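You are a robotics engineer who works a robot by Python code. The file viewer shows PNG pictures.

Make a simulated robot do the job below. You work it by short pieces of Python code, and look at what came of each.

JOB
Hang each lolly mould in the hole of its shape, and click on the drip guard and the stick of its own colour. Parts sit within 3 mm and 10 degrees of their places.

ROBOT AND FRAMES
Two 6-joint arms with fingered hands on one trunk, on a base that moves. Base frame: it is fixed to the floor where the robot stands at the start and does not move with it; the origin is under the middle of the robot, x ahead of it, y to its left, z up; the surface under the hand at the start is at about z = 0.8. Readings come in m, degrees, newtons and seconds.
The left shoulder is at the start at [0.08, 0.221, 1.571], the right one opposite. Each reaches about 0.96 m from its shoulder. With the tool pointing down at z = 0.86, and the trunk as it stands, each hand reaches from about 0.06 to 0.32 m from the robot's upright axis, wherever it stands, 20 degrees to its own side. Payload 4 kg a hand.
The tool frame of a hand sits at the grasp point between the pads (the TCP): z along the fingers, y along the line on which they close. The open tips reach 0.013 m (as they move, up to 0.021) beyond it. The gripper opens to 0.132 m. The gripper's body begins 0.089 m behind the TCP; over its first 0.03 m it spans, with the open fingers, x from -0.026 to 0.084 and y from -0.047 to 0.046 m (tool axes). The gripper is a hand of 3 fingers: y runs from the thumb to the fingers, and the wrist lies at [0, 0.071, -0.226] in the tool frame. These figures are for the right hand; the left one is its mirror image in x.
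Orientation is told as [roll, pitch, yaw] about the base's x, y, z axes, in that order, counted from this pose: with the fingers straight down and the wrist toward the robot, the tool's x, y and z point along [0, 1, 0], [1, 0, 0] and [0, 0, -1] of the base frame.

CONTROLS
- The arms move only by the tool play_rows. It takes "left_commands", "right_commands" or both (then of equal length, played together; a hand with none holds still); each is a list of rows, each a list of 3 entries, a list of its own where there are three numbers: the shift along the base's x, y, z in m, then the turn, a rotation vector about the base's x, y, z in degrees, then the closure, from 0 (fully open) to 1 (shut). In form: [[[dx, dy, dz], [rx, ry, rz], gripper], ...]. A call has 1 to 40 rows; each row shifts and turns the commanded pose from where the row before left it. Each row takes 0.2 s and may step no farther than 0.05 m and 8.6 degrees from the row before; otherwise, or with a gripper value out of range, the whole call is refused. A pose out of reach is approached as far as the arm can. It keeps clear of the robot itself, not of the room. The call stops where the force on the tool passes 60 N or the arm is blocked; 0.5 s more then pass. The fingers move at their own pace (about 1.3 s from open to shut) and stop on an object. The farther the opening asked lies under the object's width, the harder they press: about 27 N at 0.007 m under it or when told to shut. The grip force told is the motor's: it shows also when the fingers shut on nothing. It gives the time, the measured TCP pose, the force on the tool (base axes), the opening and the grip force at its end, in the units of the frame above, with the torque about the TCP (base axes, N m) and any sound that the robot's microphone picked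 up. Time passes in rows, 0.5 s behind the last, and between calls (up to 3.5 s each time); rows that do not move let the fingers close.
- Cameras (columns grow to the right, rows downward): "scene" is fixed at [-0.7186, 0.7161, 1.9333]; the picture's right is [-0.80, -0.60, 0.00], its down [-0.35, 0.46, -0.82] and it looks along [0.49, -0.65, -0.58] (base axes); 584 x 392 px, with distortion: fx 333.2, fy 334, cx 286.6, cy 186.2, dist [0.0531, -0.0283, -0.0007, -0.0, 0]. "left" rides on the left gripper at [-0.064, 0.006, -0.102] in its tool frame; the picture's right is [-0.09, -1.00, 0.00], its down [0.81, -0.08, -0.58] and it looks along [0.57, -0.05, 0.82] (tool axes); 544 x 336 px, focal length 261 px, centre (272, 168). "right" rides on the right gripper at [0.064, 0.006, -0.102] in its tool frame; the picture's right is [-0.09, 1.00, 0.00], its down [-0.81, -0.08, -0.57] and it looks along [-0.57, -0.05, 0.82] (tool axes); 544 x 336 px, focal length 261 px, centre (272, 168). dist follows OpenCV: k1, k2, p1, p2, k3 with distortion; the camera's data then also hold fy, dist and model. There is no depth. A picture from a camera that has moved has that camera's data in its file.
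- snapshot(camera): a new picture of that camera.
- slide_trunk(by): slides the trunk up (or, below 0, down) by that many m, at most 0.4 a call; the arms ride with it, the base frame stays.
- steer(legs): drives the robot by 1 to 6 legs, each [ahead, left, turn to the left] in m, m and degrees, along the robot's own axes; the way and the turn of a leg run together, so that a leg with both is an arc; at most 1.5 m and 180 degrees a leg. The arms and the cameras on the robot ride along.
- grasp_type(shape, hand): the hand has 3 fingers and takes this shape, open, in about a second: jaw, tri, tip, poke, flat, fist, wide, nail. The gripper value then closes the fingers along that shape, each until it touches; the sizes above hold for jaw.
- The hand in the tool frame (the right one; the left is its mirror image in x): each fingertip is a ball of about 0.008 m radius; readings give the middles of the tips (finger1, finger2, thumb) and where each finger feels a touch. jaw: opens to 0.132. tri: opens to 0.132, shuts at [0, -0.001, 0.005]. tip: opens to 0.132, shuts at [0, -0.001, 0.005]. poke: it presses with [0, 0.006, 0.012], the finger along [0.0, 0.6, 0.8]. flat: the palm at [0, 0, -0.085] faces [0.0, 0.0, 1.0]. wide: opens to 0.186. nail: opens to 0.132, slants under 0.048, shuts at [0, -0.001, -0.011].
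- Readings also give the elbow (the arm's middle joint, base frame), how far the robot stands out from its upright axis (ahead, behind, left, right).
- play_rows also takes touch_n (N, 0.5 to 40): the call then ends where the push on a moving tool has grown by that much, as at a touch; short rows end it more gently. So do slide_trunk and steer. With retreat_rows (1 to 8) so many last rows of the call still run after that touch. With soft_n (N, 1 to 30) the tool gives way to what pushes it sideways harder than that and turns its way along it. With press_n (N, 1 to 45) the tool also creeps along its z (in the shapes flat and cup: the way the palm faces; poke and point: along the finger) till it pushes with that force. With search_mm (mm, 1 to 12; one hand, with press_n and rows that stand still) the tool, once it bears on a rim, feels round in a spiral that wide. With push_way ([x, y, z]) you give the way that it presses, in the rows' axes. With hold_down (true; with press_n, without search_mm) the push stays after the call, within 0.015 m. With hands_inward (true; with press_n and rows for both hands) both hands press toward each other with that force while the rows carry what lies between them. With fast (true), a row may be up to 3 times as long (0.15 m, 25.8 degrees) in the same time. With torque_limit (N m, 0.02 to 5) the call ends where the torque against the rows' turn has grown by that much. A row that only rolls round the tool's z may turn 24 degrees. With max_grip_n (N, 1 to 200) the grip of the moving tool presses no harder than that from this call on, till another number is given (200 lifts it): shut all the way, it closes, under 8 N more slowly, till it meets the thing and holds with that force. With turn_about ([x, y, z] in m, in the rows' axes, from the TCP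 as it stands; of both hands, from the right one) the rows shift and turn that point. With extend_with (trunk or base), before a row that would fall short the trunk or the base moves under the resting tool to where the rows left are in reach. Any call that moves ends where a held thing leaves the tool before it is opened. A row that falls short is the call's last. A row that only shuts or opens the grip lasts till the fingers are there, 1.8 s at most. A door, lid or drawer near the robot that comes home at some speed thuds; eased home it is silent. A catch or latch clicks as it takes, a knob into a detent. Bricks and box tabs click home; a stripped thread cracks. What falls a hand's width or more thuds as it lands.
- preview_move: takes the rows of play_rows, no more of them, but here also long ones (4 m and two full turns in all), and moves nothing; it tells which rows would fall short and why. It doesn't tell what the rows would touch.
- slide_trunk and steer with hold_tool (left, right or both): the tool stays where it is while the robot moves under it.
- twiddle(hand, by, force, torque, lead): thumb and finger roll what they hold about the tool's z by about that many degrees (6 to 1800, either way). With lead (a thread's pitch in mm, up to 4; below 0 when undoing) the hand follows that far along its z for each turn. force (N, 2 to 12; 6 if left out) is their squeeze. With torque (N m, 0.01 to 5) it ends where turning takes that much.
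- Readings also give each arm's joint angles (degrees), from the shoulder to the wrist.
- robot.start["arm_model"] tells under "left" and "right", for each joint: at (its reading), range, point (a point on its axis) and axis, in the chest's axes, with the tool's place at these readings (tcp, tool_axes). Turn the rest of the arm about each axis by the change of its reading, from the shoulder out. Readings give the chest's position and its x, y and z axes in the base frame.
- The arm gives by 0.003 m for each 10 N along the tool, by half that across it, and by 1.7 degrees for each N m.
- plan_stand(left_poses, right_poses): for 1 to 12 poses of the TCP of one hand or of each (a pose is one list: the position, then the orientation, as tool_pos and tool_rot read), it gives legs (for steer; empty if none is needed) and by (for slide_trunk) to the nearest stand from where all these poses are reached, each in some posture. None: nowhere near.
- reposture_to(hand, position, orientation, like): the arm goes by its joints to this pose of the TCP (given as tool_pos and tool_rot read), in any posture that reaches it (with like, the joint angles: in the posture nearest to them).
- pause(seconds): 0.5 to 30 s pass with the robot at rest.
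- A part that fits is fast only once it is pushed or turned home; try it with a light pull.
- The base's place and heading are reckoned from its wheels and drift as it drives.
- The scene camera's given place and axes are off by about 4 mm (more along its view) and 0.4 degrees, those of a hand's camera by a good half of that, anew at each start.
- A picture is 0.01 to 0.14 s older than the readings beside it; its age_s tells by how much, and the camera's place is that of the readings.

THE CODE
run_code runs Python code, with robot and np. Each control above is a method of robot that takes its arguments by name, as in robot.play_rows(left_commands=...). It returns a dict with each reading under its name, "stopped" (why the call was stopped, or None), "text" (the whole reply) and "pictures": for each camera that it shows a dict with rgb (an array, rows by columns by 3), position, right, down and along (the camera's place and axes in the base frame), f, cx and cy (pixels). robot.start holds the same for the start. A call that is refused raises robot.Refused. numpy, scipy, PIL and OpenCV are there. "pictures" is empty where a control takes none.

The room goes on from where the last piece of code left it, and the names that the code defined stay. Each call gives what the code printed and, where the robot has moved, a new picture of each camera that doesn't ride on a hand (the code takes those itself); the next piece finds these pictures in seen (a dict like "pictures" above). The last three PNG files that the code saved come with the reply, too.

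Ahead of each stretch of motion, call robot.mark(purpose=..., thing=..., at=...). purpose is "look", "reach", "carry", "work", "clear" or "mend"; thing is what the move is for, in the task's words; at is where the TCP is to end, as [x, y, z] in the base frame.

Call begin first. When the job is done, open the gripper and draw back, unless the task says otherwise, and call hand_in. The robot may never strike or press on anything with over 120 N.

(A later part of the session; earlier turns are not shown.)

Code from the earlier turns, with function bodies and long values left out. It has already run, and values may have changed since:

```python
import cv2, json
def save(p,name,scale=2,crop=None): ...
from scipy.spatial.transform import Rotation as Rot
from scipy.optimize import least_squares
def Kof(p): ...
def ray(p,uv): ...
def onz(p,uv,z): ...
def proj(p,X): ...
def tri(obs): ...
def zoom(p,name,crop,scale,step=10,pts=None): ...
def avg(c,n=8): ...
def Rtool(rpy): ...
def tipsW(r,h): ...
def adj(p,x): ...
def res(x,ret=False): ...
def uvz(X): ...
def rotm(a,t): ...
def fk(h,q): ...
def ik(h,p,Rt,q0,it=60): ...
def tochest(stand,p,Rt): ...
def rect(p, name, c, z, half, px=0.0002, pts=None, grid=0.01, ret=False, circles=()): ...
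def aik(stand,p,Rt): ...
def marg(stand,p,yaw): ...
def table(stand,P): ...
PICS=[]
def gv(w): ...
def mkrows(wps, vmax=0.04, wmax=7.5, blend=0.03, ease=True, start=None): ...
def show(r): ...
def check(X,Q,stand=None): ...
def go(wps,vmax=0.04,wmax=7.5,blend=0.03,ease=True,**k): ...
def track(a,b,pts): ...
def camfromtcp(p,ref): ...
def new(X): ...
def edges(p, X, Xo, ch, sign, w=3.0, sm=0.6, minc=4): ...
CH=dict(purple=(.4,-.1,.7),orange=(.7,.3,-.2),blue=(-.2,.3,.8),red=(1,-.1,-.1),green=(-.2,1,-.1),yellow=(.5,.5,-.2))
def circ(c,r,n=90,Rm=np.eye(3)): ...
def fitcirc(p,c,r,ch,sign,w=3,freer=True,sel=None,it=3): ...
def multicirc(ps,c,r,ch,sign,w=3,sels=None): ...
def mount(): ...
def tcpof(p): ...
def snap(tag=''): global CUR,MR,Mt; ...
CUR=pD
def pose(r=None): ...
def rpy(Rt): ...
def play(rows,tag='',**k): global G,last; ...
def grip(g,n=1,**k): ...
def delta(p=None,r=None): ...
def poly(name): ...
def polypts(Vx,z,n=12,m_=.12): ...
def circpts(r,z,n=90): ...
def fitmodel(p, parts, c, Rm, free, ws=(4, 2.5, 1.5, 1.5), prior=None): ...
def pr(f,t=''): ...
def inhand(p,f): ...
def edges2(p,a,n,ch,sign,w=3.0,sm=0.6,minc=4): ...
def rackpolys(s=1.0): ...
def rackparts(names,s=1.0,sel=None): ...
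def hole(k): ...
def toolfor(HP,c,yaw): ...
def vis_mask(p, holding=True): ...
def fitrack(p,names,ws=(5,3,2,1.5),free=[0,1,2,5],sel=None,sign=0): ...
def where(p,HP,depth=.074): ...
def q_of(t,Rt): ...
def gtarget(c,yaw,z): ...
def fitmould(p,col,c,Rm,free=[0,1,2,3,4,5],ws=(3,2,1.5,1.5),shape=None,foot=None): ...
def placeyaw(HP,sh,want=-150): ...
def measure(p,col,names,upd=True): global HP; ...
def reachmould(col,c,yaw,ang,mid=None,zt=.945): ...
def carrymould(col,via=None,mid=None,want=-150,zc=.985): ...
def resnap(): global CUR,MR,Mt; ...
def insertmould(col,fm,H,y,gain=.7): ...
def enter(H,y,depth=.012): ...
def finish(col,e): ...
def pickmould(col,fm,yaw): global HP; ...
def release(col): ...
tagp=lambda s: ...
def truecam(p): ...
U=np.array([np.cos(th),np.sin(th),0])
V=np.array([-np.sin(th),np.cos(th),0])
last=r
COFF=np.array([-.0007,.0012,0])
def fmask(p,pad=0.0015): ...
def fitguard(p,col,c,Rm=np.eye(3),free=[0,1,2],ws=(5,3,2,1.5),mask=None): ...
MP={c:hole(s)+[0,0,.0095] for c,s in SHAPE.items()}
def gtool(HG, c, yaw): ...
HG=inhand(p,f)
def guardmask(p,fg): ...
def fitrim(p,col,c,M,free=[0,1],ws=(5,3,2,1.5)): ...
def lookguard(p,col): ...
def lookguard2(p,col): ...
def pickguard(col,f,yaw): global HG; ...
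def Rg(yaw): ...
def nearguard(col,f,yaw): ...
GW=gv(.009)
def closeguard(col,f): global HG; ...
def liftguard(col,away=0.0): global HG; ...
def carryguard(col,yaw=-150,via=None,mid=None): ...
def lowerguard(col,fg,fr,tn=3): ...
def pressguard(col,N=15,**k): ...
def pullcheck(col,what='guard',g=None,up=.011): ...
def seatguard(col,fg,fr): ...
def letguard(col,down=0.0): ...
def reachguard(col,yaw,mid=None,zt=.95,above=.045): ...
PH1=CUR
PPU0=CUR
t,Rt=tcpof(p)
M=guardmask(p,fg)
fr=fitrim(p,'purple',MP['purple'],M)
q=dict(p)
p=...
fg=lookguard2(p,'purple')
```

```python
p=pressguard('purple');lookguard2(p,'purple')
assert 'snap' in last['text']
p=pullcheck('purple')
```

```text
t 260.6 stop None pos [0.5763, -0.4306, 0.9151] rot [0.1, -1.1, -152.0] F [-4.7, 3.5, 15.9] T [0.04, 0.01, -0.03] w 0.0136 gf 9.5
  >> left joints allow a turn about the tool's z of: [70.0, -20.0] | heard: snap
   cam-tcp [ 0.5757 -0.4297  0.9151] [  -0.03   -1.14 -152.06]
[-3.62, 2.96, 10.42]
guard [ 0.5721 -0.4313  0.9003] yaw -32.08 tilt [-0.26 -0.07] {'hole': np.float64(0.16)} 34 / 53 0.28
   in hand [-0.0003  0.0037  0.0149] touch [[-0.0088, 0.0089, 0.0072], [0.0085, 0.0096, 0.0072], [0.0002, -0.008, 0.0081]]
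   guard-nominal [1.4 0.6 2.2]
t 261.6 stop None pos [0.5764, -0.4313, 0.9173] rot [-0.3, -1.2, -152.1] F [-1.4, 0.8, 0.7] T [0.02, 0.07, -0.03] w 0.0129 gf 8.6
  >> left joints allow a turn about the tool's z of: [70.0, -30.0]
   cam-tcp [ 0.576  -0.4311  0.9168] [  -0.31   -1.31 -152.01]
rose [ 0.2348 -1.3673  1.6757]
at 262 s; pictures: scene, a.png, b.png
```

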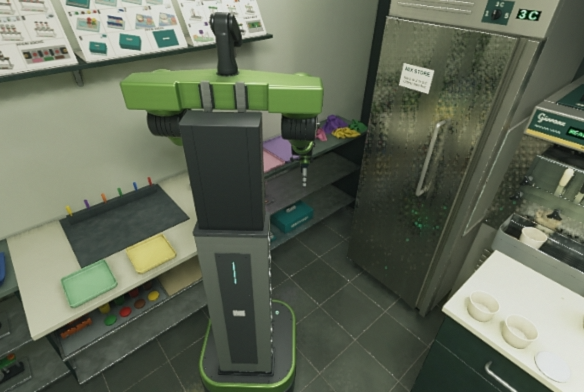

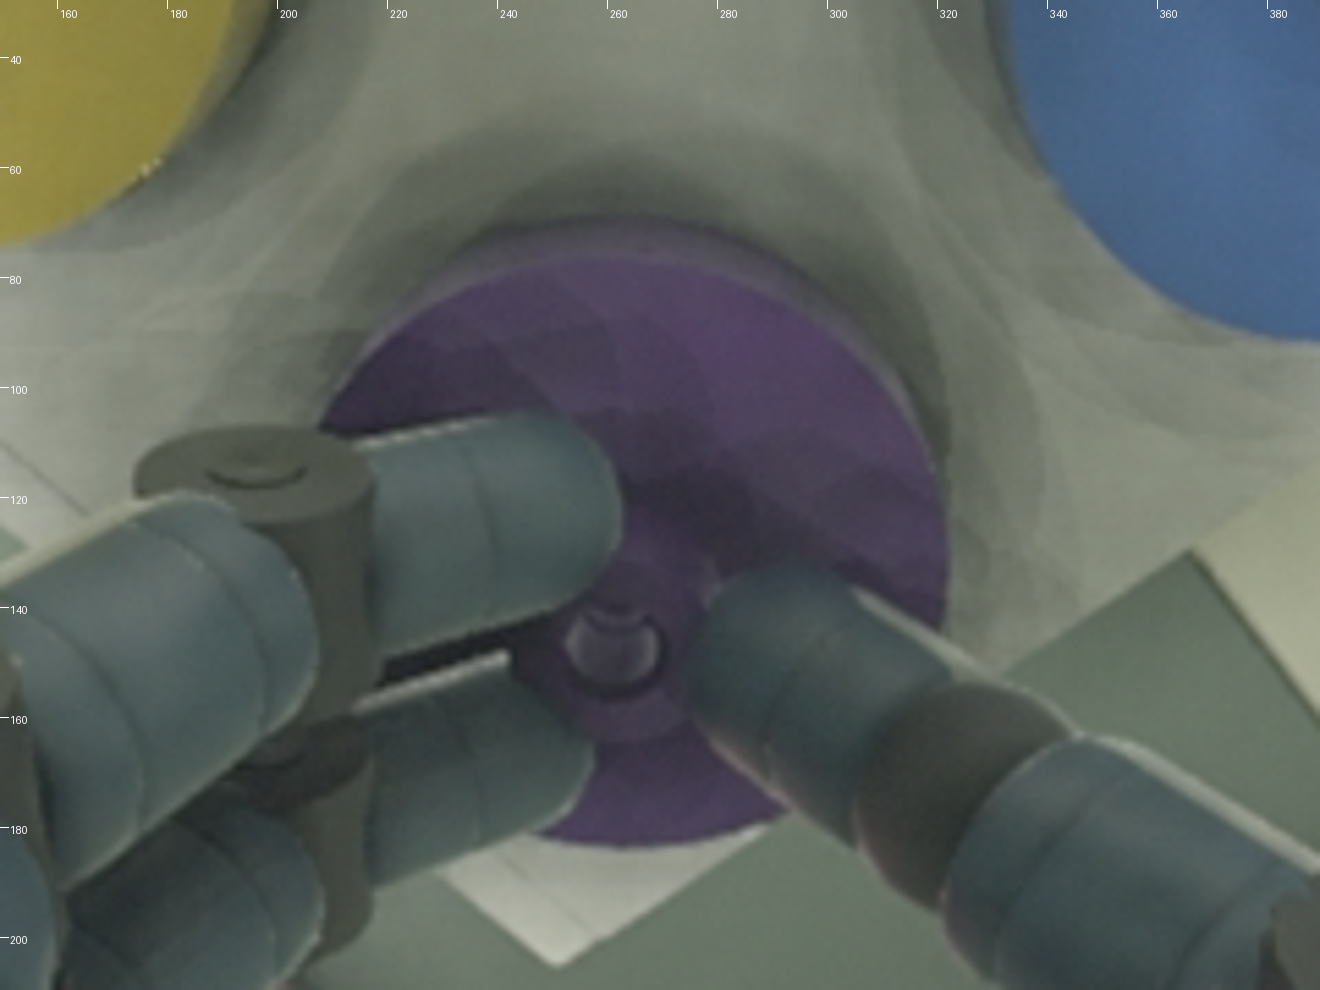

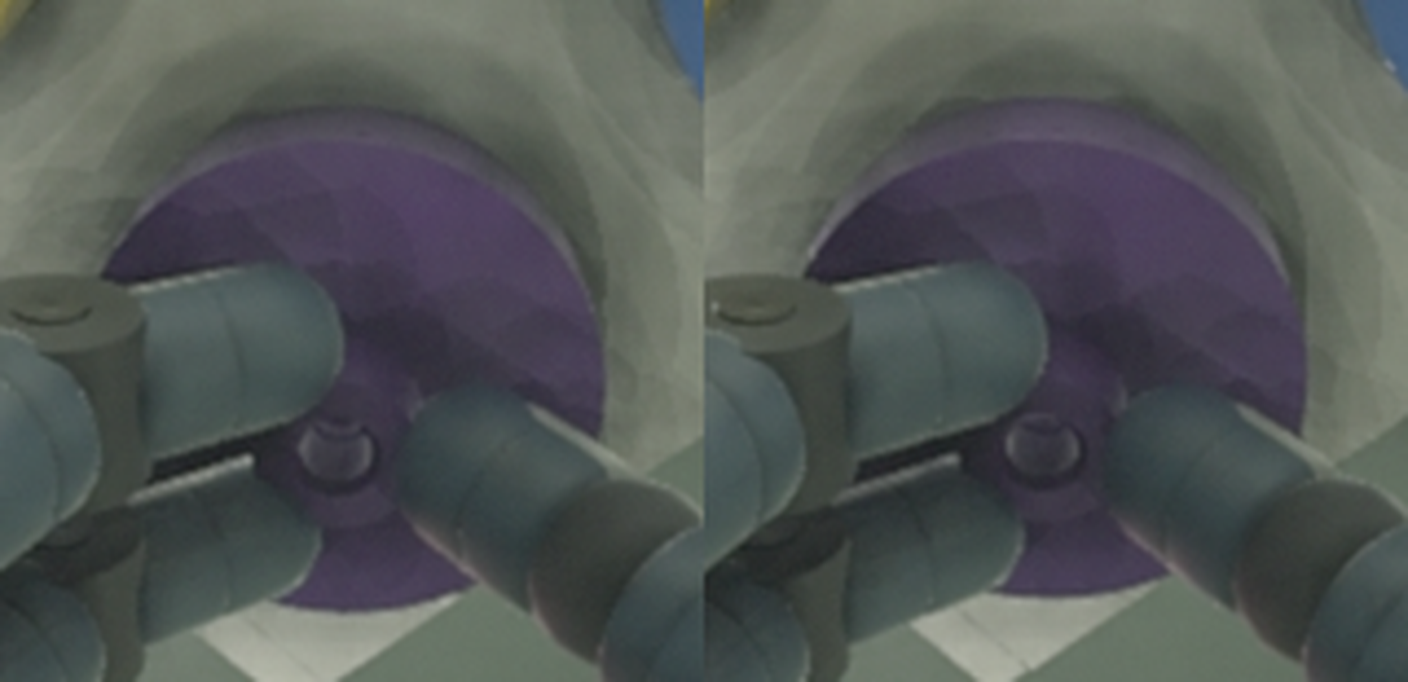

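```python
pP=CUR;p=play([[[0,0,.002],[0,0,0],GW]]*2,tag='pull2 guard purple');print('rose',(tcpof(p)[0]-tcpof(pP)[0])*1000)
save(np.hstack([(255*(q['rgb'][45:200,185:345]/255.)**.65).astype(np.uint8) for q in (pP,p)]),'b.png',4.4)
sc=robot.snapshot(camera='scene')['pictures']['scene']
for uv in [(5,82),(130,60),(268,38),(5,72),(215,5),(77,80)]:
    d=ray(sc,uv)[0]
    print(uv,[uvz(sc['position']+d*(uu-sc['position']@U)/(d@U)).round(3) for uu in (.86,.8,.74)])
save(sc,'c.png',4,(0,0,300,260))
zoom(PH1,'a.png',(150,255,350,336),7,10)
```

```text
t 262.4 stop None pos [0.5777, -0.4298, 0.9214] rot [-0.2, -1.2, -152.1] F [-0.5, -0.3, -0.4] T [0.0, 0.0, 0.0] w 0.013 gf 9.0
  >> left joints allow a turn about the tool's z of: [70.0, -30.0]
   cam-tcp [ 0.5775 -0.4289  0.9239] [  -0.3    -1.32 -151.98]
rose [1.52  2.191 7.111]
(5, 82) [array([0.86 , 0.565, 1.49 ]), array([0.8  , 0.563, 1.506]), array([0.74 , 0.561, 1.521])]
(130, 60) [array([0.86 , 0.085, 1.501]), array([0.8  , 0.099, 1.516]), array([0.74 , 0.114, 1.531])]
(268, 38) [array([ 0.86 , -0.704,  1.502]), array([ 0.8  , -0.662,  1.517]), array([ 0.74 , -0.621,  1.532])]
(5, 72) [array([0.86 , 0.551, 1.526]), array([0.8  , 0.549, 1.541]), array([0.74 , 0.548, 1.555])]
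(215, 5) [array([ 0.86 , -0.385,  1.694]), array([ 0.8  , -0.354,  1.702]), array([ 0.74 , -0.324,  1.71 ])]
(77, 80) [array([0.86 , 0.323, 1.452]), array([0.8  , 0.329, 1.469]), array([0.74 , 0.335, 1.486])]
at 262 s; pictures: scene, b.png, c.png, a.png
```

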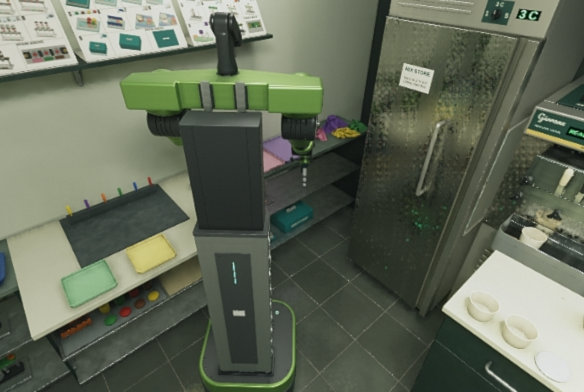

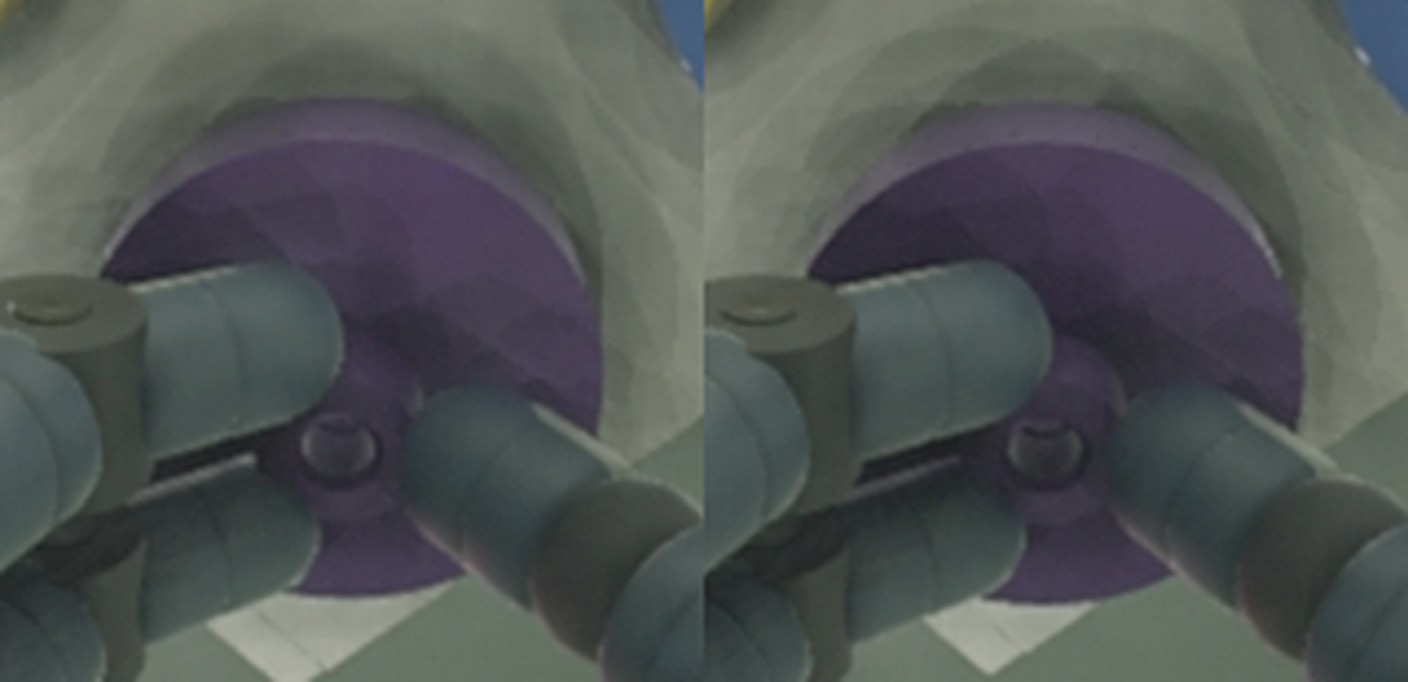

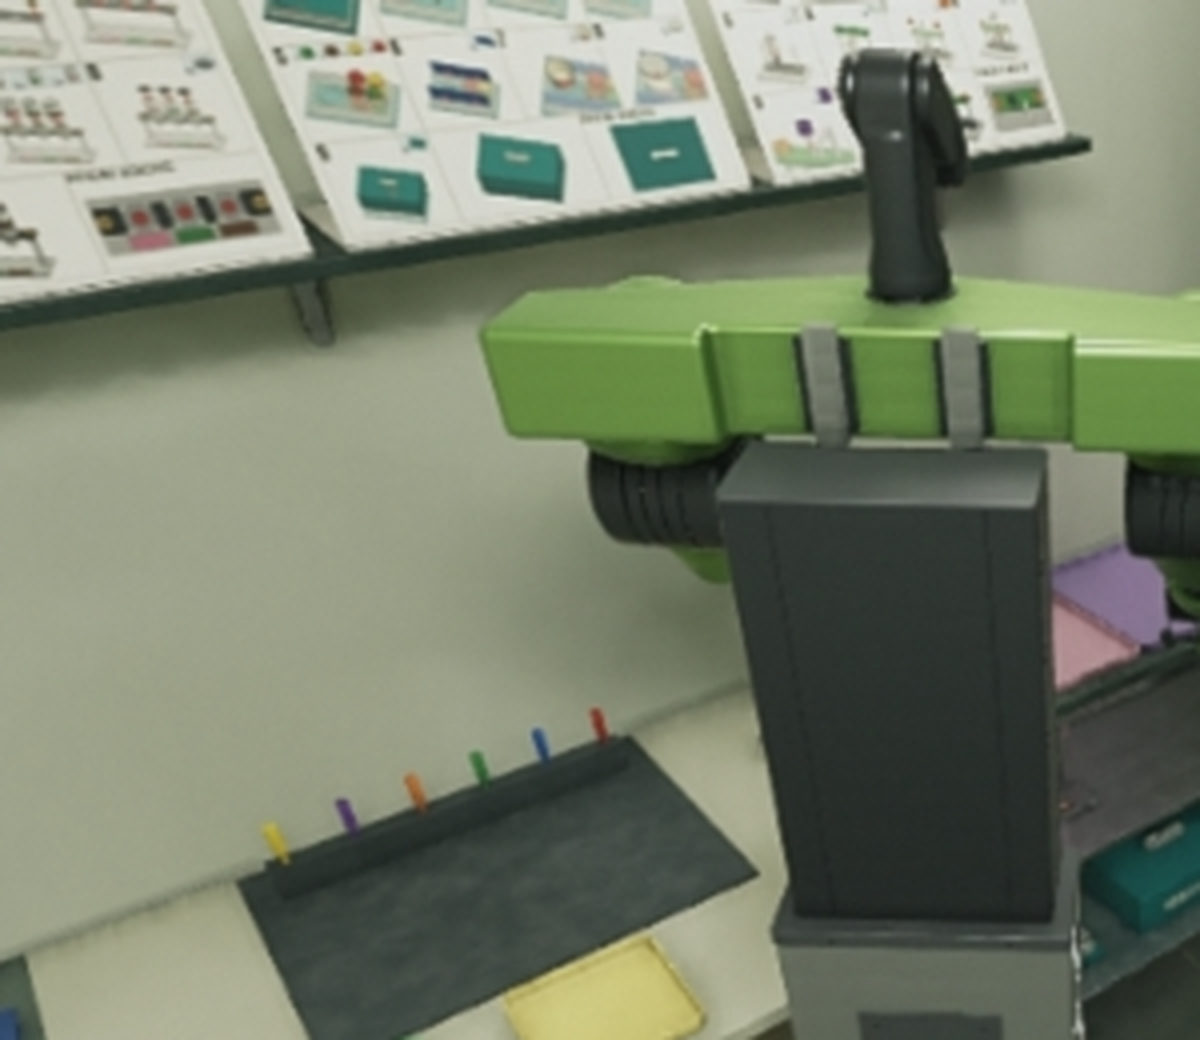

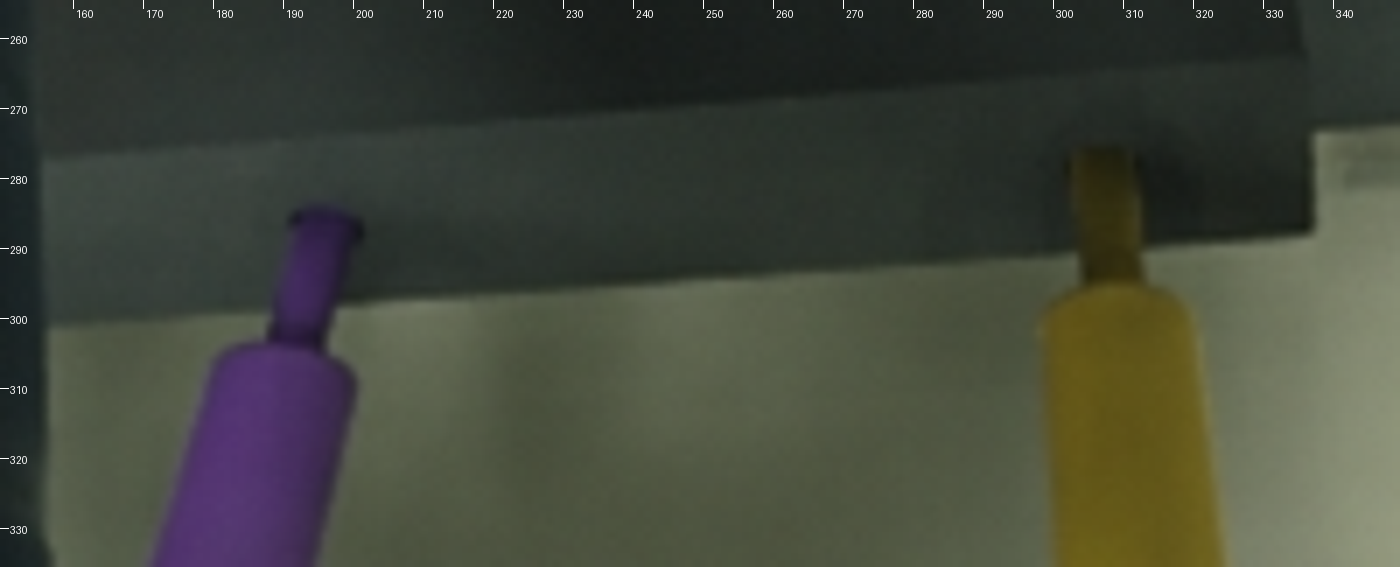

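```python
p=PH1
def onu(p,uv,u):
    d=ray(p,uv)[0];return p['position']+d*(u-p['position']@U)/(d@U)
for n,uv in dict(yb=(307.5,279),pb=(196,287),yhb=(309,299.5),phb=(190,308)).items():
    X=onu(p,uv,.770);print(n,X,uvz(X),'depth',(X-p['position'])@p['along'],onz(p,uv,.854),uvz(onz(p,uv,.854)))
for n,(a,b) in dict(yh=((298.8,310),(321.2,310)),ys=((303.3,286),(312.6,286)),ph=((177,316),(198.8,316)),ps=((189.6,294),(198.6,294))).items():
    X=onu(p,np.add(a,b)/2,.770);ra,rb=ray(p,a)[0],ray(p,b)[0];ra=ra[:2]/np.linalg.norm(ra[:2]);rb=rb[:2]/np.linalg.norm(rb[:2])
    print(n,'dia',np.arccos(ra@rb)*np.linalg.norm((X-p['position'])[:2])*1000,X[2])
tags=[(i,q['tag']) for i,q in enumerate(PICS)]
S0={c:U*.770+V*(.130+.078*i) for i,c in enumerate(['red','blue','green','orange','purple','yellow'])}
for i,q in enumerate(PICS):
    vis=[]
    for c,s in S0.items():
        X=np.r_[s[:2],.905]
        if (X-q['position'])@q['along']>0.03:
            u=proj(q,X)
            if 0<u[0]<544 and 0<u[1]<336: vis.append(c)
    if vis: print(i,q['tag'],vis,q['position'].round(2))
```

```text
yb [0.8779 0.3012 0.851 ] [0.77   0.5181 0.851 ] depth 0.17948214403673993 [0.8733 0.3025 0.854 ] [0.7652 0.5183 0.854 ]
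pb [0.857  0.2235 0.8506] [0.77   0.4377 0.8506] depth 0.18889498979172864 [0.8525 0.2276 0.854 ] [0.7646 0.4405 0.854 ]
yhb [0.8778 0.3008 0.8653] [0.77   0.5178 0.8653] depth 0.16787680729302573 [0.898  0.2946 0.854 ] [0.7912 0.517  0.854 ]
phb [0.857  0.2233 0.8656] [0.77   0.4375 0.8656] depth 0.17668681244141812 [0.8751 0.2067 0.854 ] [0.7918 0.4262 0.854 ]
yh dia 13.791253422532957 0.8718978532245103
ys dia 6.181544706244683 0.8561208947204234
ph dia 13.689027047692022 0.8708066569753985
ps dia 6.054405582149013 0.855852477215645
0 pre-steer ['blue', 'green', 'orange', 'purple', 'yellow'] [0.63 0.2  1.12]
1 post-steer ['red', 'blue', 'green', 'orange', 'purple', 'yellow'] [0.63 0.17 1.12]
2 post-trunk ['red', 'blue', 'green', 'orange', 'purple', 'yellow'] [0.63 0.17 1.12]
3 purple hover ['green', 'orange', 'purple', 'yellow'] [0.65 0.18 1.03]
4  ['green'] [0.65 0.18 0.98]
5 grip purple ['green'] [0.65 0.18 0.98]
6  ['green'] [0.65 0.18 0.98]
7 rack1 ['red'] [ 0.59 -0.14  1.09]
13 hover blue ['red', 'blue'] [0.63 0.04 1.02]
14  ['red', 'blue'] [0.63 0.04 0.98]
15 grip blue ['red', 'blue'] [0.63 0.04 0.98]
26 hover green ['orange'] [0.53 0.32 1.02]
33 hover orange ['red', 'blue', 'green'] [0.69 0.14 1.02]
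34  ['blue', 'green'] [0.69 0.14 0.98]
35 grip orange ['blue', 'green'] [0.69 0.14 0.98]
40 hover red ['red'] [0.48 0.08 1.02]
47 above blue guard ['red', 'blue'] [ 0.66 -0.06  1.04]
48 tri ['red', 'blue'] [ 0.66 -0.06  1.04]
49 hover blue guard ['red', 'blue'] [ 0.66 -0.07  0.95]
52 lift blue guard ['red', 'blue'] [ 0.66 -0.07  0.97]
72 guard over yellow ['blue', 'green'] [0.5  0.11 1.04]
83 hover guard red ['orange', 'purple'] [0.74 0.21 0.95]
87 lift guard red ['green'] [0.73 0.21 0.95]
at 262 s; pictures: none, as the robot has not moved
```

```python
SP={c:np.r_[(U*.770+V*(.130+.0775*i))[:2],.908] for i,c in enumerate(['red','blue','green','orange','purple','yellow'])}
print(SP)
SOFF=np.array([-.0005,.0030,0])
WO=gv(.030)
def stickpath(col,yaw,mid,zt,t=None):
    t=pose()[0] if t is None else t
    Rt=Rtool([0,0,yaw]);tg_=SP[col]-Rt@SOFF+[0,0,.026]
    return [((t[0],t[1],zt),None,WO),(mid[0],mid[1],WO),(tg_+[0,0,.03],yaw,WO),(tg_,yaw,WO)],tg_
wps,tg_=stickpath('yellow',-112,((.66,-.03,.962),-142),.962)
rows,X,Q=mkrows(wps,blend=.02);print(check(X,Q),len(rows));print(np.array([uvz(x) for x in X]).round(3))
assert check(X,Q)>3
letguard('purple',.006)
robot.mark(purpose='reach',thing='yellow stick',at=[*tg_[:2],.899])
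wps,tg_=stickpath('yellow',-112,((.66,-.03,.962),-142),.962)
p=go(wps,blend=.02,tag='hover stick yellow')
zoom(p,'a.png',(0,0,544,336),2.5,20,proj(p,np.array(list(SP.values()))[4:]))
zoom(p,'c.png',(200,40,340,190),8,10)
```

```text
{'red': array([ 0.7774, -0.0737,  0.908 ]), 'blue': array([0.7975, 0.0011, 0.908 ]), 'green': array([0.8175, 0.076 , 0.908 ]), 'orange': array([0.8376, 0.1509, 0.908 ]), 'purple': array([0.8576, 0.2257, 0.908 ]), 'yellow': array([0.8777, 0.3006, 0.908 ])}
13.218128585386182 24
[[ 0.669 -0.265  0.924]
 [ 0.669 -0.265  0.936]
 [ 0.668 -0.252  0.958]
 [ 0.666 -0.217  0.962]
 [ 0.664 -0.178  0.962]
 [ 0.662 -0.139  0.962]
 [ 0.659 -0.1    0.962]
 [ 0.657 -0.061  0.962]
 [ 0.655 -0.022  0.962]
 [ 0.653  0.017  0.962]
 [ 0.65   0.056  0.962]
 [ 0.648  0.095  0.962]
 [ 0.647  0.133  0.962]
 [ 0.655  0.171  0.962]
 [ 0.667  0.208  0.962]
 [ 0.679  0.245  0.963]
 [ 0.692  0.282  0.963]
 [ 0.704  0.319  0.963]
 [ 0.716  0.356  0.963]
 [ 0.729  0.393  0.963]
 [ 0.741  0.43   0.964]
 [ 0.753  0.467  0.964]
 [ 0.765  0.503  0.963]
 [ 0.771  0.52   0.946]
 [ 0.771  0.52   0.934]]
t 264.3 stop None pos [0.5769, -0.4296, 0.9197] rot [-0.2, -1.2, -152.1] F [-0.7, 1.4, -0.2] T [0.02, -0.03, 0.01] w 0.0269 gf 0.1
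  >> left joints allow a turn about the tool's z of: [70.0, -30.0]
   cam-tcp [ 0.5763 -0.4312  0.9192] [  -0.23   -1.38 -152.09]
None
t 270.5 stop None pos [0.8804, 0.3046, 0.9336] rot [0.0, 0.2, -112.2] F [0.5, -0.3, -0.6] T [-0.05, 0.01, 0.01] w 0.0292 gf 0.1
  >> left joints allow a turn about the tool's z of: [40.0, -30.0]
   cam-tcp [0.8798 0.3035 0.9332] [   0.03    0.   -112.13]
at 271 s; pictures: scene, b.png, a.png, c.png
```

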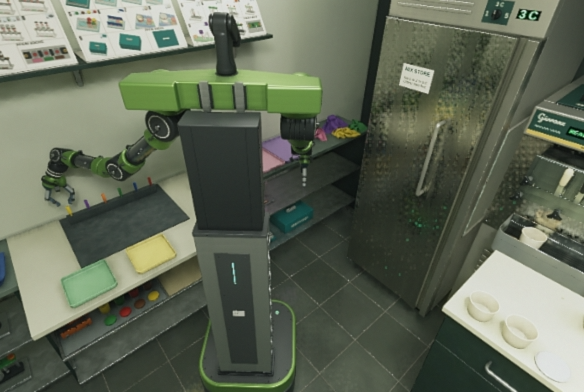

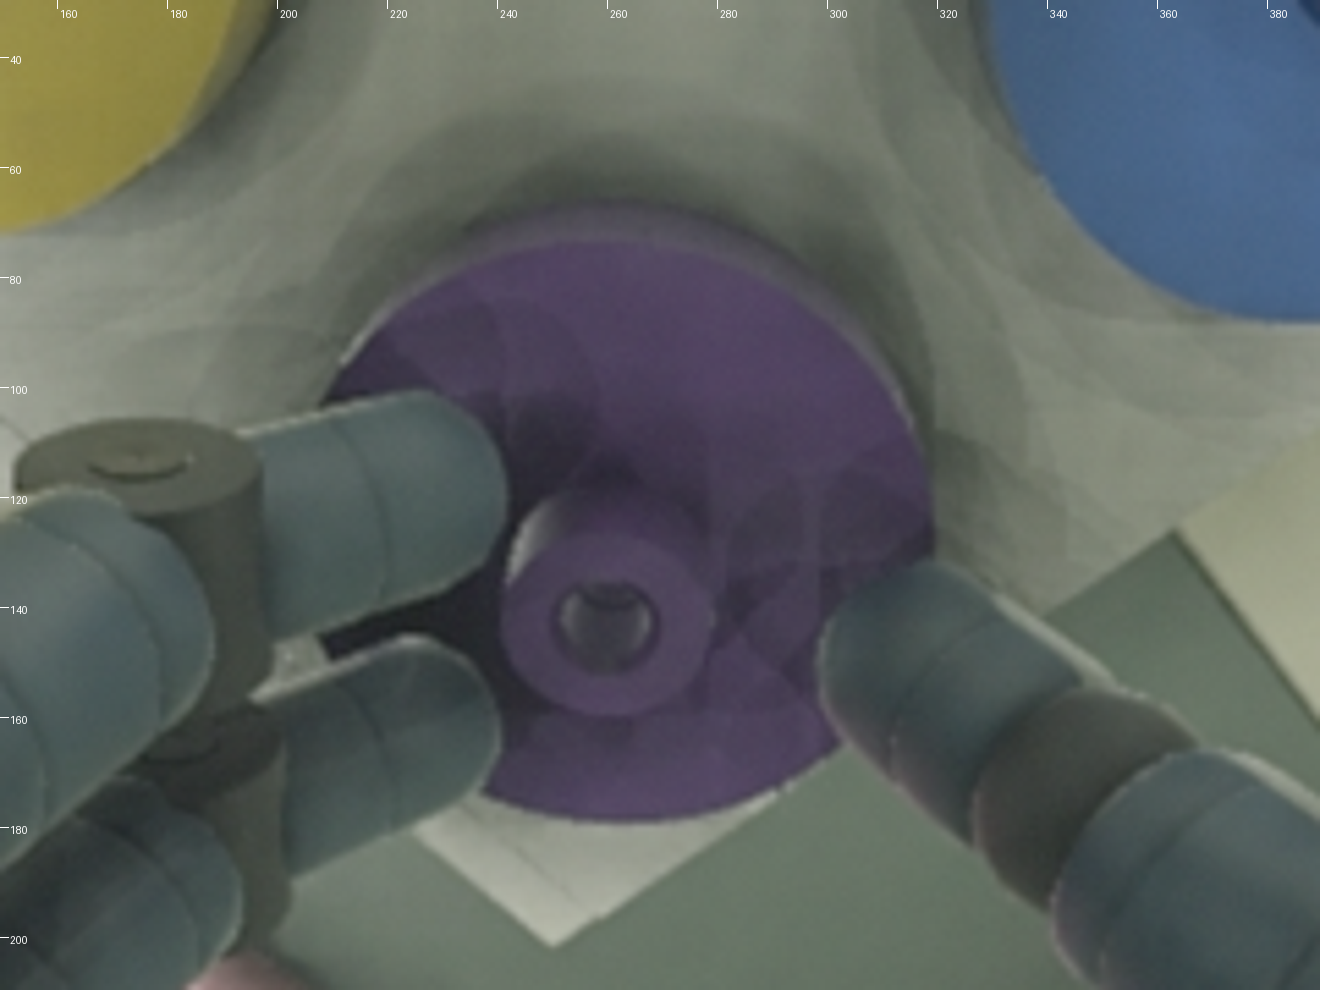

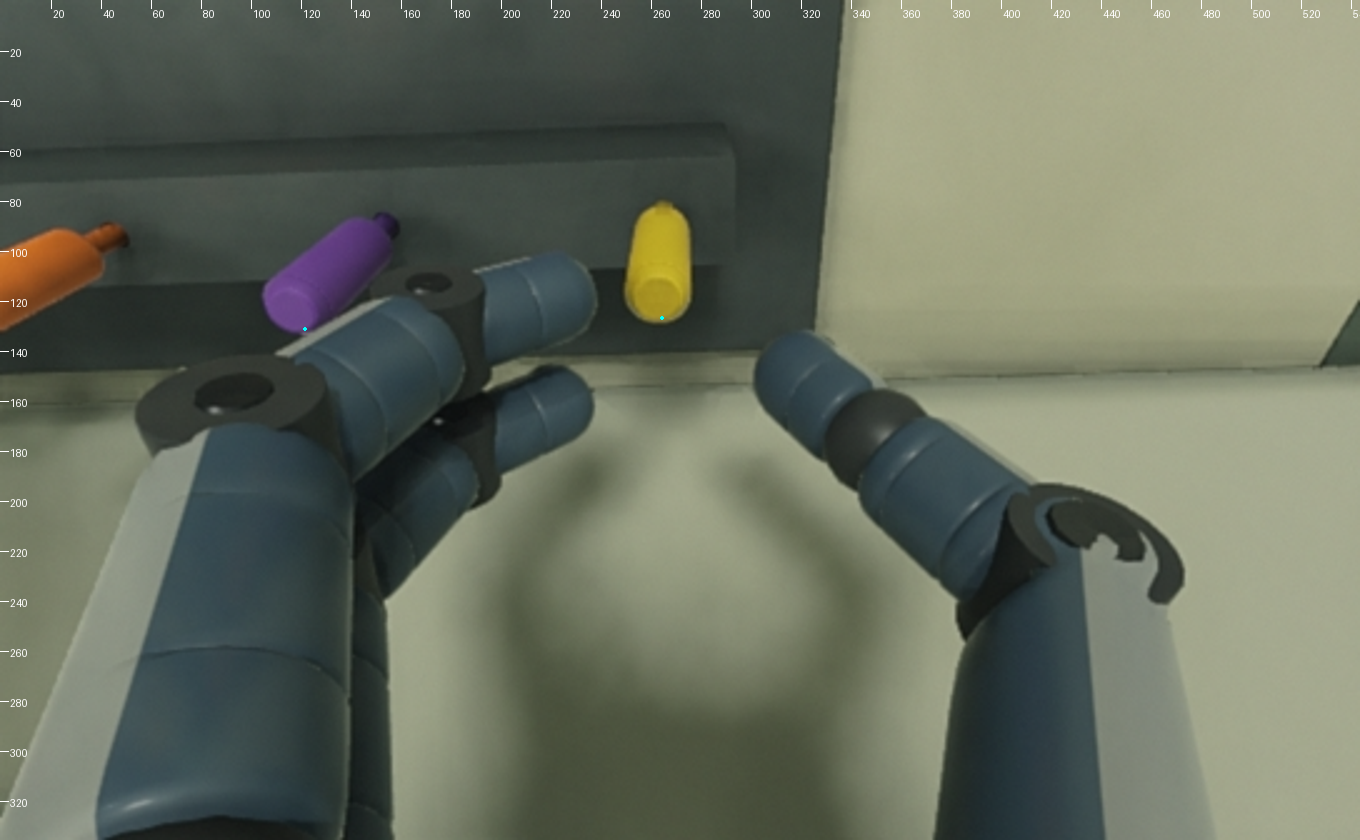

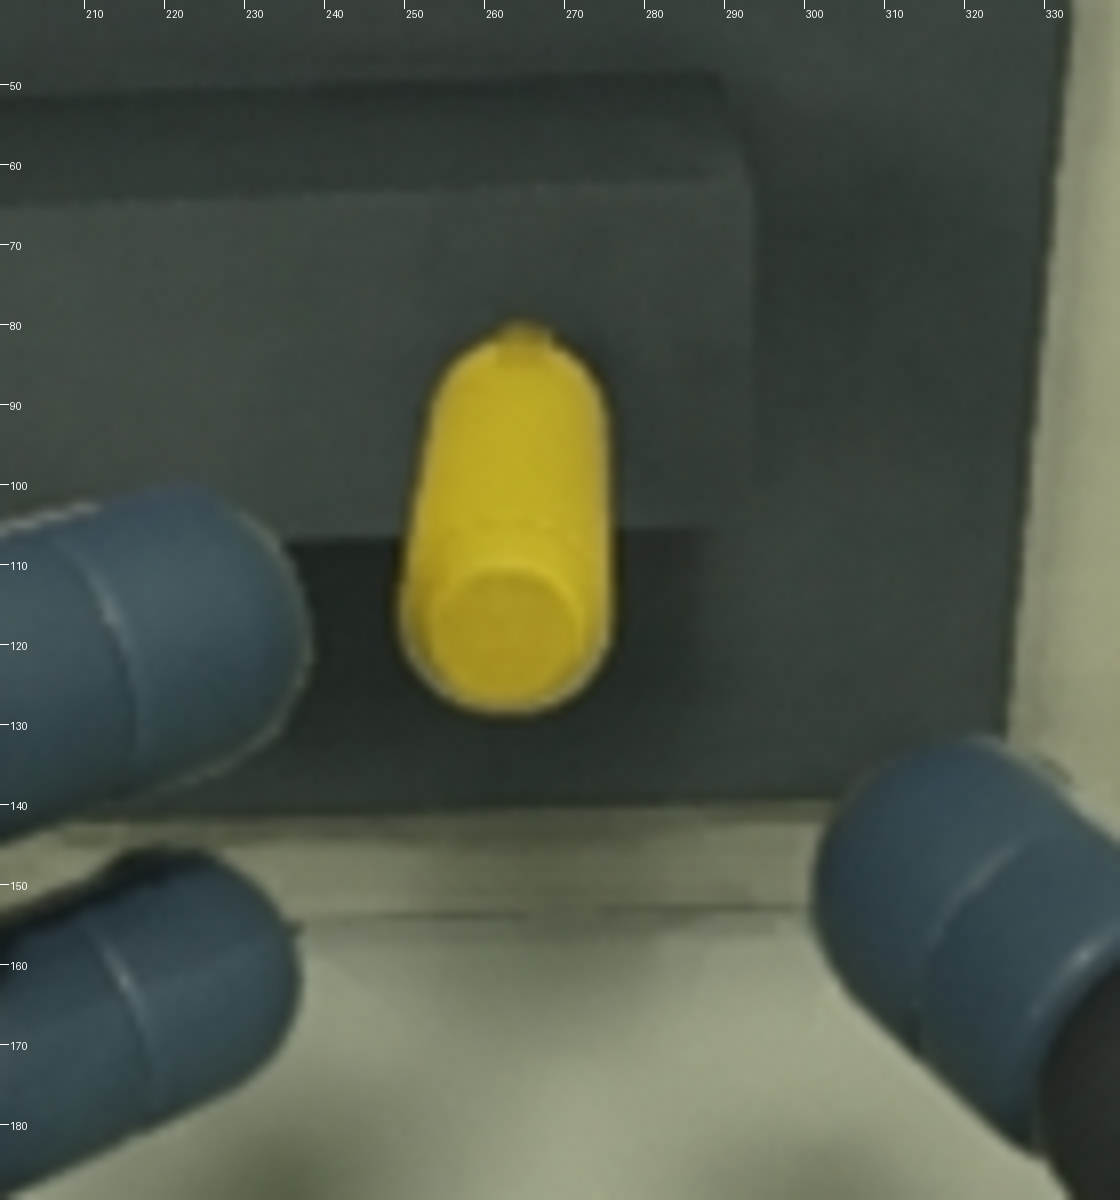

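```python
PS1=CUR
def profile(d):
    # (radius, depth below top)
    return [(d['rt'],0),(d['r'],d['ch']),(d['r'],d['L'])]
def axisR(t):
    n=np.array([t[0],t[1],1.]);n/=np.linalg.norm(n);ax=np.cross([0,0,1],n);return Rot.from_rotvec(ax).as_matrix()
def silpts(p,c,t,d,shaft=0):
    # returns list of (kind,param) silhouettes as generator of 3D points
    Rm=axisR(t);cam=Rm.T@(p['position']-c);ph=np.arctan2(cam[1],cam[0]);D=np.hypot(cam[0],cam[1]);out=[]
    e=lambda a:np.array([np.cos(a),np.sin(a),0]);tn=lambda a:np.array([-np.sin(a),np.cos(a),0]);Z=np.array([0,0,1.])
    al=np.arccos(d['r']/D)
    for s in (1,-1):
        for k in np.linspace(.1,.97,22): out.append(('side',ph+s*al,k,e(ph+s*al),Z))
    for a in np.linspace(-al,al,17)[1:-1]: out.append(('bot',ph+a,0,e(ph+a),tn(ph+a)))
    for a in np.linspace(al,2*np.pi-al,25)[1:-1]: out.append(('back',ph+a,0,e(ph+a),tn(ph+a)))
    for a in np.linspace(-1.3,1.3,14): out.append(('top',ph+a,0,e(ph+a),tn(ph+a)))
    if shaft:
        al=np.arccos(d['rs']/D)
        for s in (1,-1):
            for k in np.linspace(.0015,shaft,int(shaft/.0012)): out.append(('shaft',ph+s*al,k,e(ph+s*al),Z))
    return out
def sil3(o,c,t,d):
    Rm=axisR(t);X=[]
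    for kind,a,k,N,T in o:
        r,z={'side':(d['r'],k*d['L']),'bot':(d['r'],d['L']),'back':(d['r'],d['ch']),'top':(d['rt'],0),'shaft':(d['rs'],d['L']+k),'tip':(d['rtip'],d['T'])}[kind]
        X.append([r*np.cos(a),r*np.sin(a),-z])
    return np.array(X)@Rm.T+c
SD=dict(r=.007,rt=.005,ch=.002,L=.038,rs=.003,rtip=.003,T=.09)
def fitstick(ps,col,c,t=(0,0),free=(0,1,2,3,4),dfree=(),ws=(5,3,2,1.5),shaft=0,d=None,kinds=('side','bot','back','top','shaft'),masks=None,prior=None):
    d=dict(d or SD);c=np.array(c,float);t=np.array(t,float);free=list(free)
    masks=masks or [fmask(p,0) for p in ps]
    for w in ws:
        D=[]
        for p,M in zip(ps,masks):
            o=[x for x in silpts(p,c,t,d,shaft) if x[0] in kinds];Xw=sil3(o,c,t,d);Rm=axisR(t)
            N=np.array([x[3] for x in o])@Rm.T;T=np.array([x[4] for x in o])@Rm.T
            a=proj(p,Xw);tt=proj(p,Xw+1e-4*T)-a;n=np.stack([tt[:,1],-tt[:,0]],1);n/=np.linalg.norm(n,axis=1,keepdims=True)
            e,ok=edges2(p,a,n,CH[col],0,w,minc=2.5);ok&=M(a)
            # shaft points hidden by the handle
            hull=cv2.convexHull(proj(p,sil3([x for x in silpts(p,c,t,d) if x[0]!='top'],c,t,d)).astype(np.float32))
            for i,x in enumerate(o):
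                if x[0]=='shaft' and cv2.pointPolygonTest(hull,(float(a[i,0]),float(a[i,1])),True)>-1.5: ok[i]=False
            D.append((p,[x for x,k in zip(o,ok) if k],n[ok],e[ok]))
        def un(x):
            y=np.zeros(5);y[free]=x[:len(free)];d2=dict(d)
            for k,v in zip(dfree,x[len(free):]): d2[k]=d[k]+v
            return c+y[:3],t+y[3:]*20,d2
        def f(x):
            c2,t2,d2=un(x);r=[((proj(p,sil3(o,c2,t2,d2)).reshape(-1,2)-e)*n).sum(1) for p,o,n,e in D if len(o)]
            if prior: r.append(prior(c2,t2))
            return np.concatenate(r)
        s=least_squares(f,np.zeros(len(free)+len(dfree)),loss='cauchy',f_scale=.3,x_scale=.001);c,t,d=un(s.x)
    inl=np.abs(s.fun)<.6
    return dict(c=c,t=t,d=d,n=int(inl.sum()),N=len(inl),sd=round(float(s.fun[inl].std()),2),pts=[x[3] for x in D])
def prs(f,n=''): print(n,f['c'].round(4),uvz(f['c']).round(4),'tilt',np.degrees(f['t']).round(2),{k:round(v*1000,2) for k,v in f['d'].items()},f['n'],f['N'],f['sd'])
for col,uv in (('yellow',(262.5,119)),('purple',(117,122))):
    c0=onu(PS1,uv,.770);print(c0)
    f=fitstick([PS1],col,c0,free=(0,1,2),dfree=('L',));prs(f,col)
    for qs in ([PS1,PH1],[PS1,PH1,PICS[3],PICS[2]]):
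        f=fitstick(qs,col,f['c'],f['t'],dfree=('L','r','rt','ch'),shaft=.010,d=f['d'],ws=(4,3,2,1.5));prs(f,col)
    if col=='yellow':fy=f
    else: fp=f
zoom(PS1,'a.png',(90,60,300,150),6.5,10,np.vstack([fy['pts'][0],fp['pts'][0]]))
zoom(PH1,'b.png',(150,255,350,336),7,10,np.vstack([fy['pts'][1],fp['pts'][1]]))
```

```text
[0.8774 0.2993 0.8979]
yellow [0.8722 0.3013 0.9094] [0.7645 0.5168 0.9094] tilt [0. 0.] {'r': 7.0, 'rt': 5.0, 'ch': 2.0, 'L': np.float64(39.0), 'rs': 3.0, 'rtip': 3.0, 'T': 90.0} 82 92 0.13
yellow [0.8735 0.3007 0.909 ] [0.7659 0.5166 0.909 ] tilt [ 1.01 -0.64] {'r': np.float64(7.15), 'rt': np.float64(5.58), 'ch': np.float64(4.52), 'L': np.float64(40.3), 'rs': 3.0, 'rtip': 3.0, 'T': 90.0} 99 119 0.18
yellow [0.8755 0.2999 0.9099] [0.7681 0.5163 0.9099] tilt [ 0.94 -0.58] {'r': np.float64(7.31), 'rt': np.float64(7.62), 'ch': np.float64(9.75), 'L': np.float64(40.52), 'rs': 3.0, 'rtip': 3.0, 'T': 90.0} 187 270 0.27
[0.8555 0.2177 0.8962]
purple [0.853  0.2259 0.9067] [0.7654 0.439  0.9067] tilt [0. 0.] {'r': 7.0, 'rt': 5.0, 'ch': 2.0, 'L': np.float64(37.87), 'rs': 3.0, 'rtip': 3.0, 'T': 90.0} 39 39 0.14
purple [0.8531 0.2257 0.8606] [0.7656 0.4388 0.8606] tilt [-2.4   2.78] {'r': np.float64(6.82), 'rt': np.float64(-37.47), 'ch': np.float64(-233.96), 'L': np.float64(-8.5), 'rs': 3.0, 'rtip': 3.0, 'T': 90.0} 58 73 0.21
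purple [0.855  0.2254 0.8536] [0.7676 0.439  0.8536] tilt [-7.21  5.11] {'r': np.float64(6.57), 'rt': np.float64(-40.72), 'ch': np.float64(-233.96), 'L': np.float64(-16.17), 'rs': 3.0, 'rtip': 3.0, 'T': 90.0} 86 124 0.31
at 271 s; pictures: a.png, b.png
```

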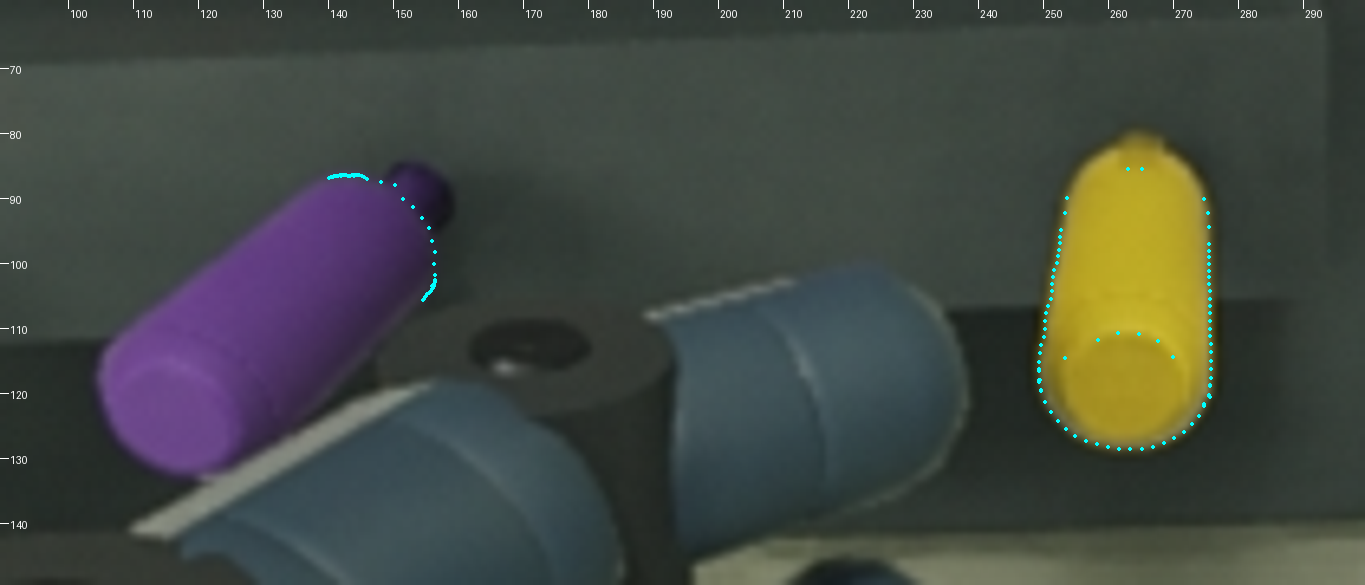

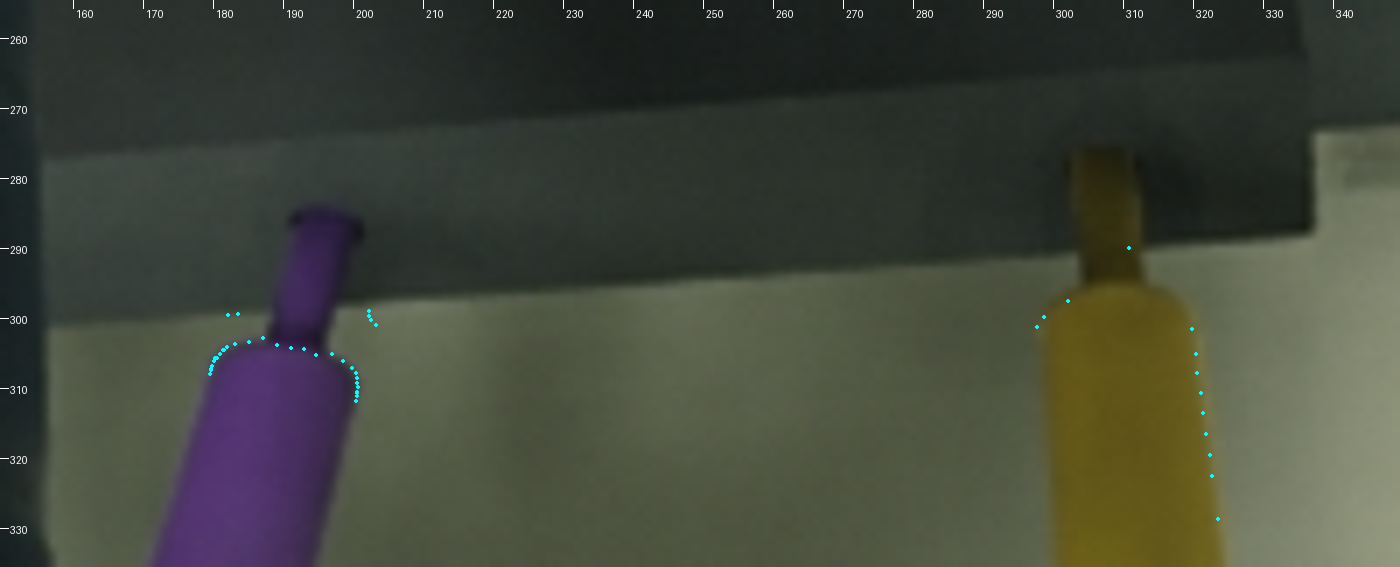

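```python
print(tri([(PH1,(196,287)),(PS1,(153,90))]), uvz(tri([(PH1,(196,287)),(PS1,(153,90))])[0]))
def fmask2(p,pad=0.0005):
    t,Rt=tcpof(p);M=np.ones((336,544),np.uint8)
    for tip in p['tips']:
        s=np.sign(tip[1]) if abs(tip[1])>.003 else 1
        for k in np.linspace(0,1,25):
            X=t+Rt@(tip+COFF+np.array([0,s*.045*k,-.045*k]));u=proj(p,X);r_=(.0085+.004*k+pad)*p['f']/((X-p['position'])@p['along'])
            cv2.circle(M,(int(round(u[0])),int(round(u[1]))),int(r_+.5),0,-1)
    g=lambda a:M[np.clip(a[:,1].round().astype(int),0,335),np.clip(a[:,0].round().astype(int),0,543)]>0
    g.M=M;return g
ALL=lambda a:np.ones(len(a),bool)
SD.update(L=.040,ch=.003,rt=.0052)
res={}
for col,c0 in (('yellow',(.8722,.3013,.9085)),('purple',(.853,.2259,.9075))):
    for qs in ([PS1],[PS1,PH1]):
        f=fitstick(qs,col,c0,free=(0,1,2) if len(qs)==1 else (0,1,2,3,4),dfree=() if len(qs)==1 else ('L','r'),shaft=.009,ws=(4,3,2,1.5),masks=[ALL]*2);prs(f,col)
    res[col]=f
zoom(PS1,'a.png',(90,60,300,150),6.5,10,np.vstack([res[c]['pts'][0] for c in res]))
zoom(PH1,'b.png',(150,255,350,336),7,10,np.vstack([res[c]['pts'][1] for c in res]))
save((PS1['rgb']*(.5+.5*fmask2(PS1).M[...,None])).astype(np.uint8),'c.png',2)
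```

```text
(array([0.8534, 0.2256, 0.8533]), [array([-1.2878,  0.3188]), array([1.3782, 0.1334])]) [0.766  0.4388 0.8533]
yellow [0.8722 0.3013 0.9104] [0.7645 0.5168 0.9104] tilt [0. 0.] {'r': 7.0, 'rt': 5.2, 'ch': 3.0, 'L': 40.0, 'rs': 3.0, 'rtip': 3.0, 'T': 90.0} 82 92 0.12
yellow [0.8742 0.3004 0.9061] [0.7667 0.5165 0.9061] tilt [ 2.07 -1.16] {'r': np.float64(7.2), 'rt': 5.2, 'ch': 3.0, 'L': np.float64(37.52), 'rs': 3.0, 'rtip': 3.0, 'T': 90.0} 98 120 0.18
purple [0.8529 0.2264 0.9096] [0.7652 0.4394 0.9096] tilt [0. 0.] {'r': 7.0, 'rt': 5.2, 'ch': 3.0, 'L': 40.0, 'rs': 3.0, 'rtip': 3.0, 'T': 90.0} 71 88 0.21
purple [0.8518 0.2294 0.9131] [0.7634 0.4421 0.9131] tilt [-0.78  2.27] {'r': np.float64(6.87), 'rt': 5.2, 'ch': 3.0, 'L': np.float64(43.81), 'rs': 3.0, 'rtip': 3.0, 'T': 90.0} 98 118 0.25
at 271 s; pictures: a.png, b.png, c.png
```

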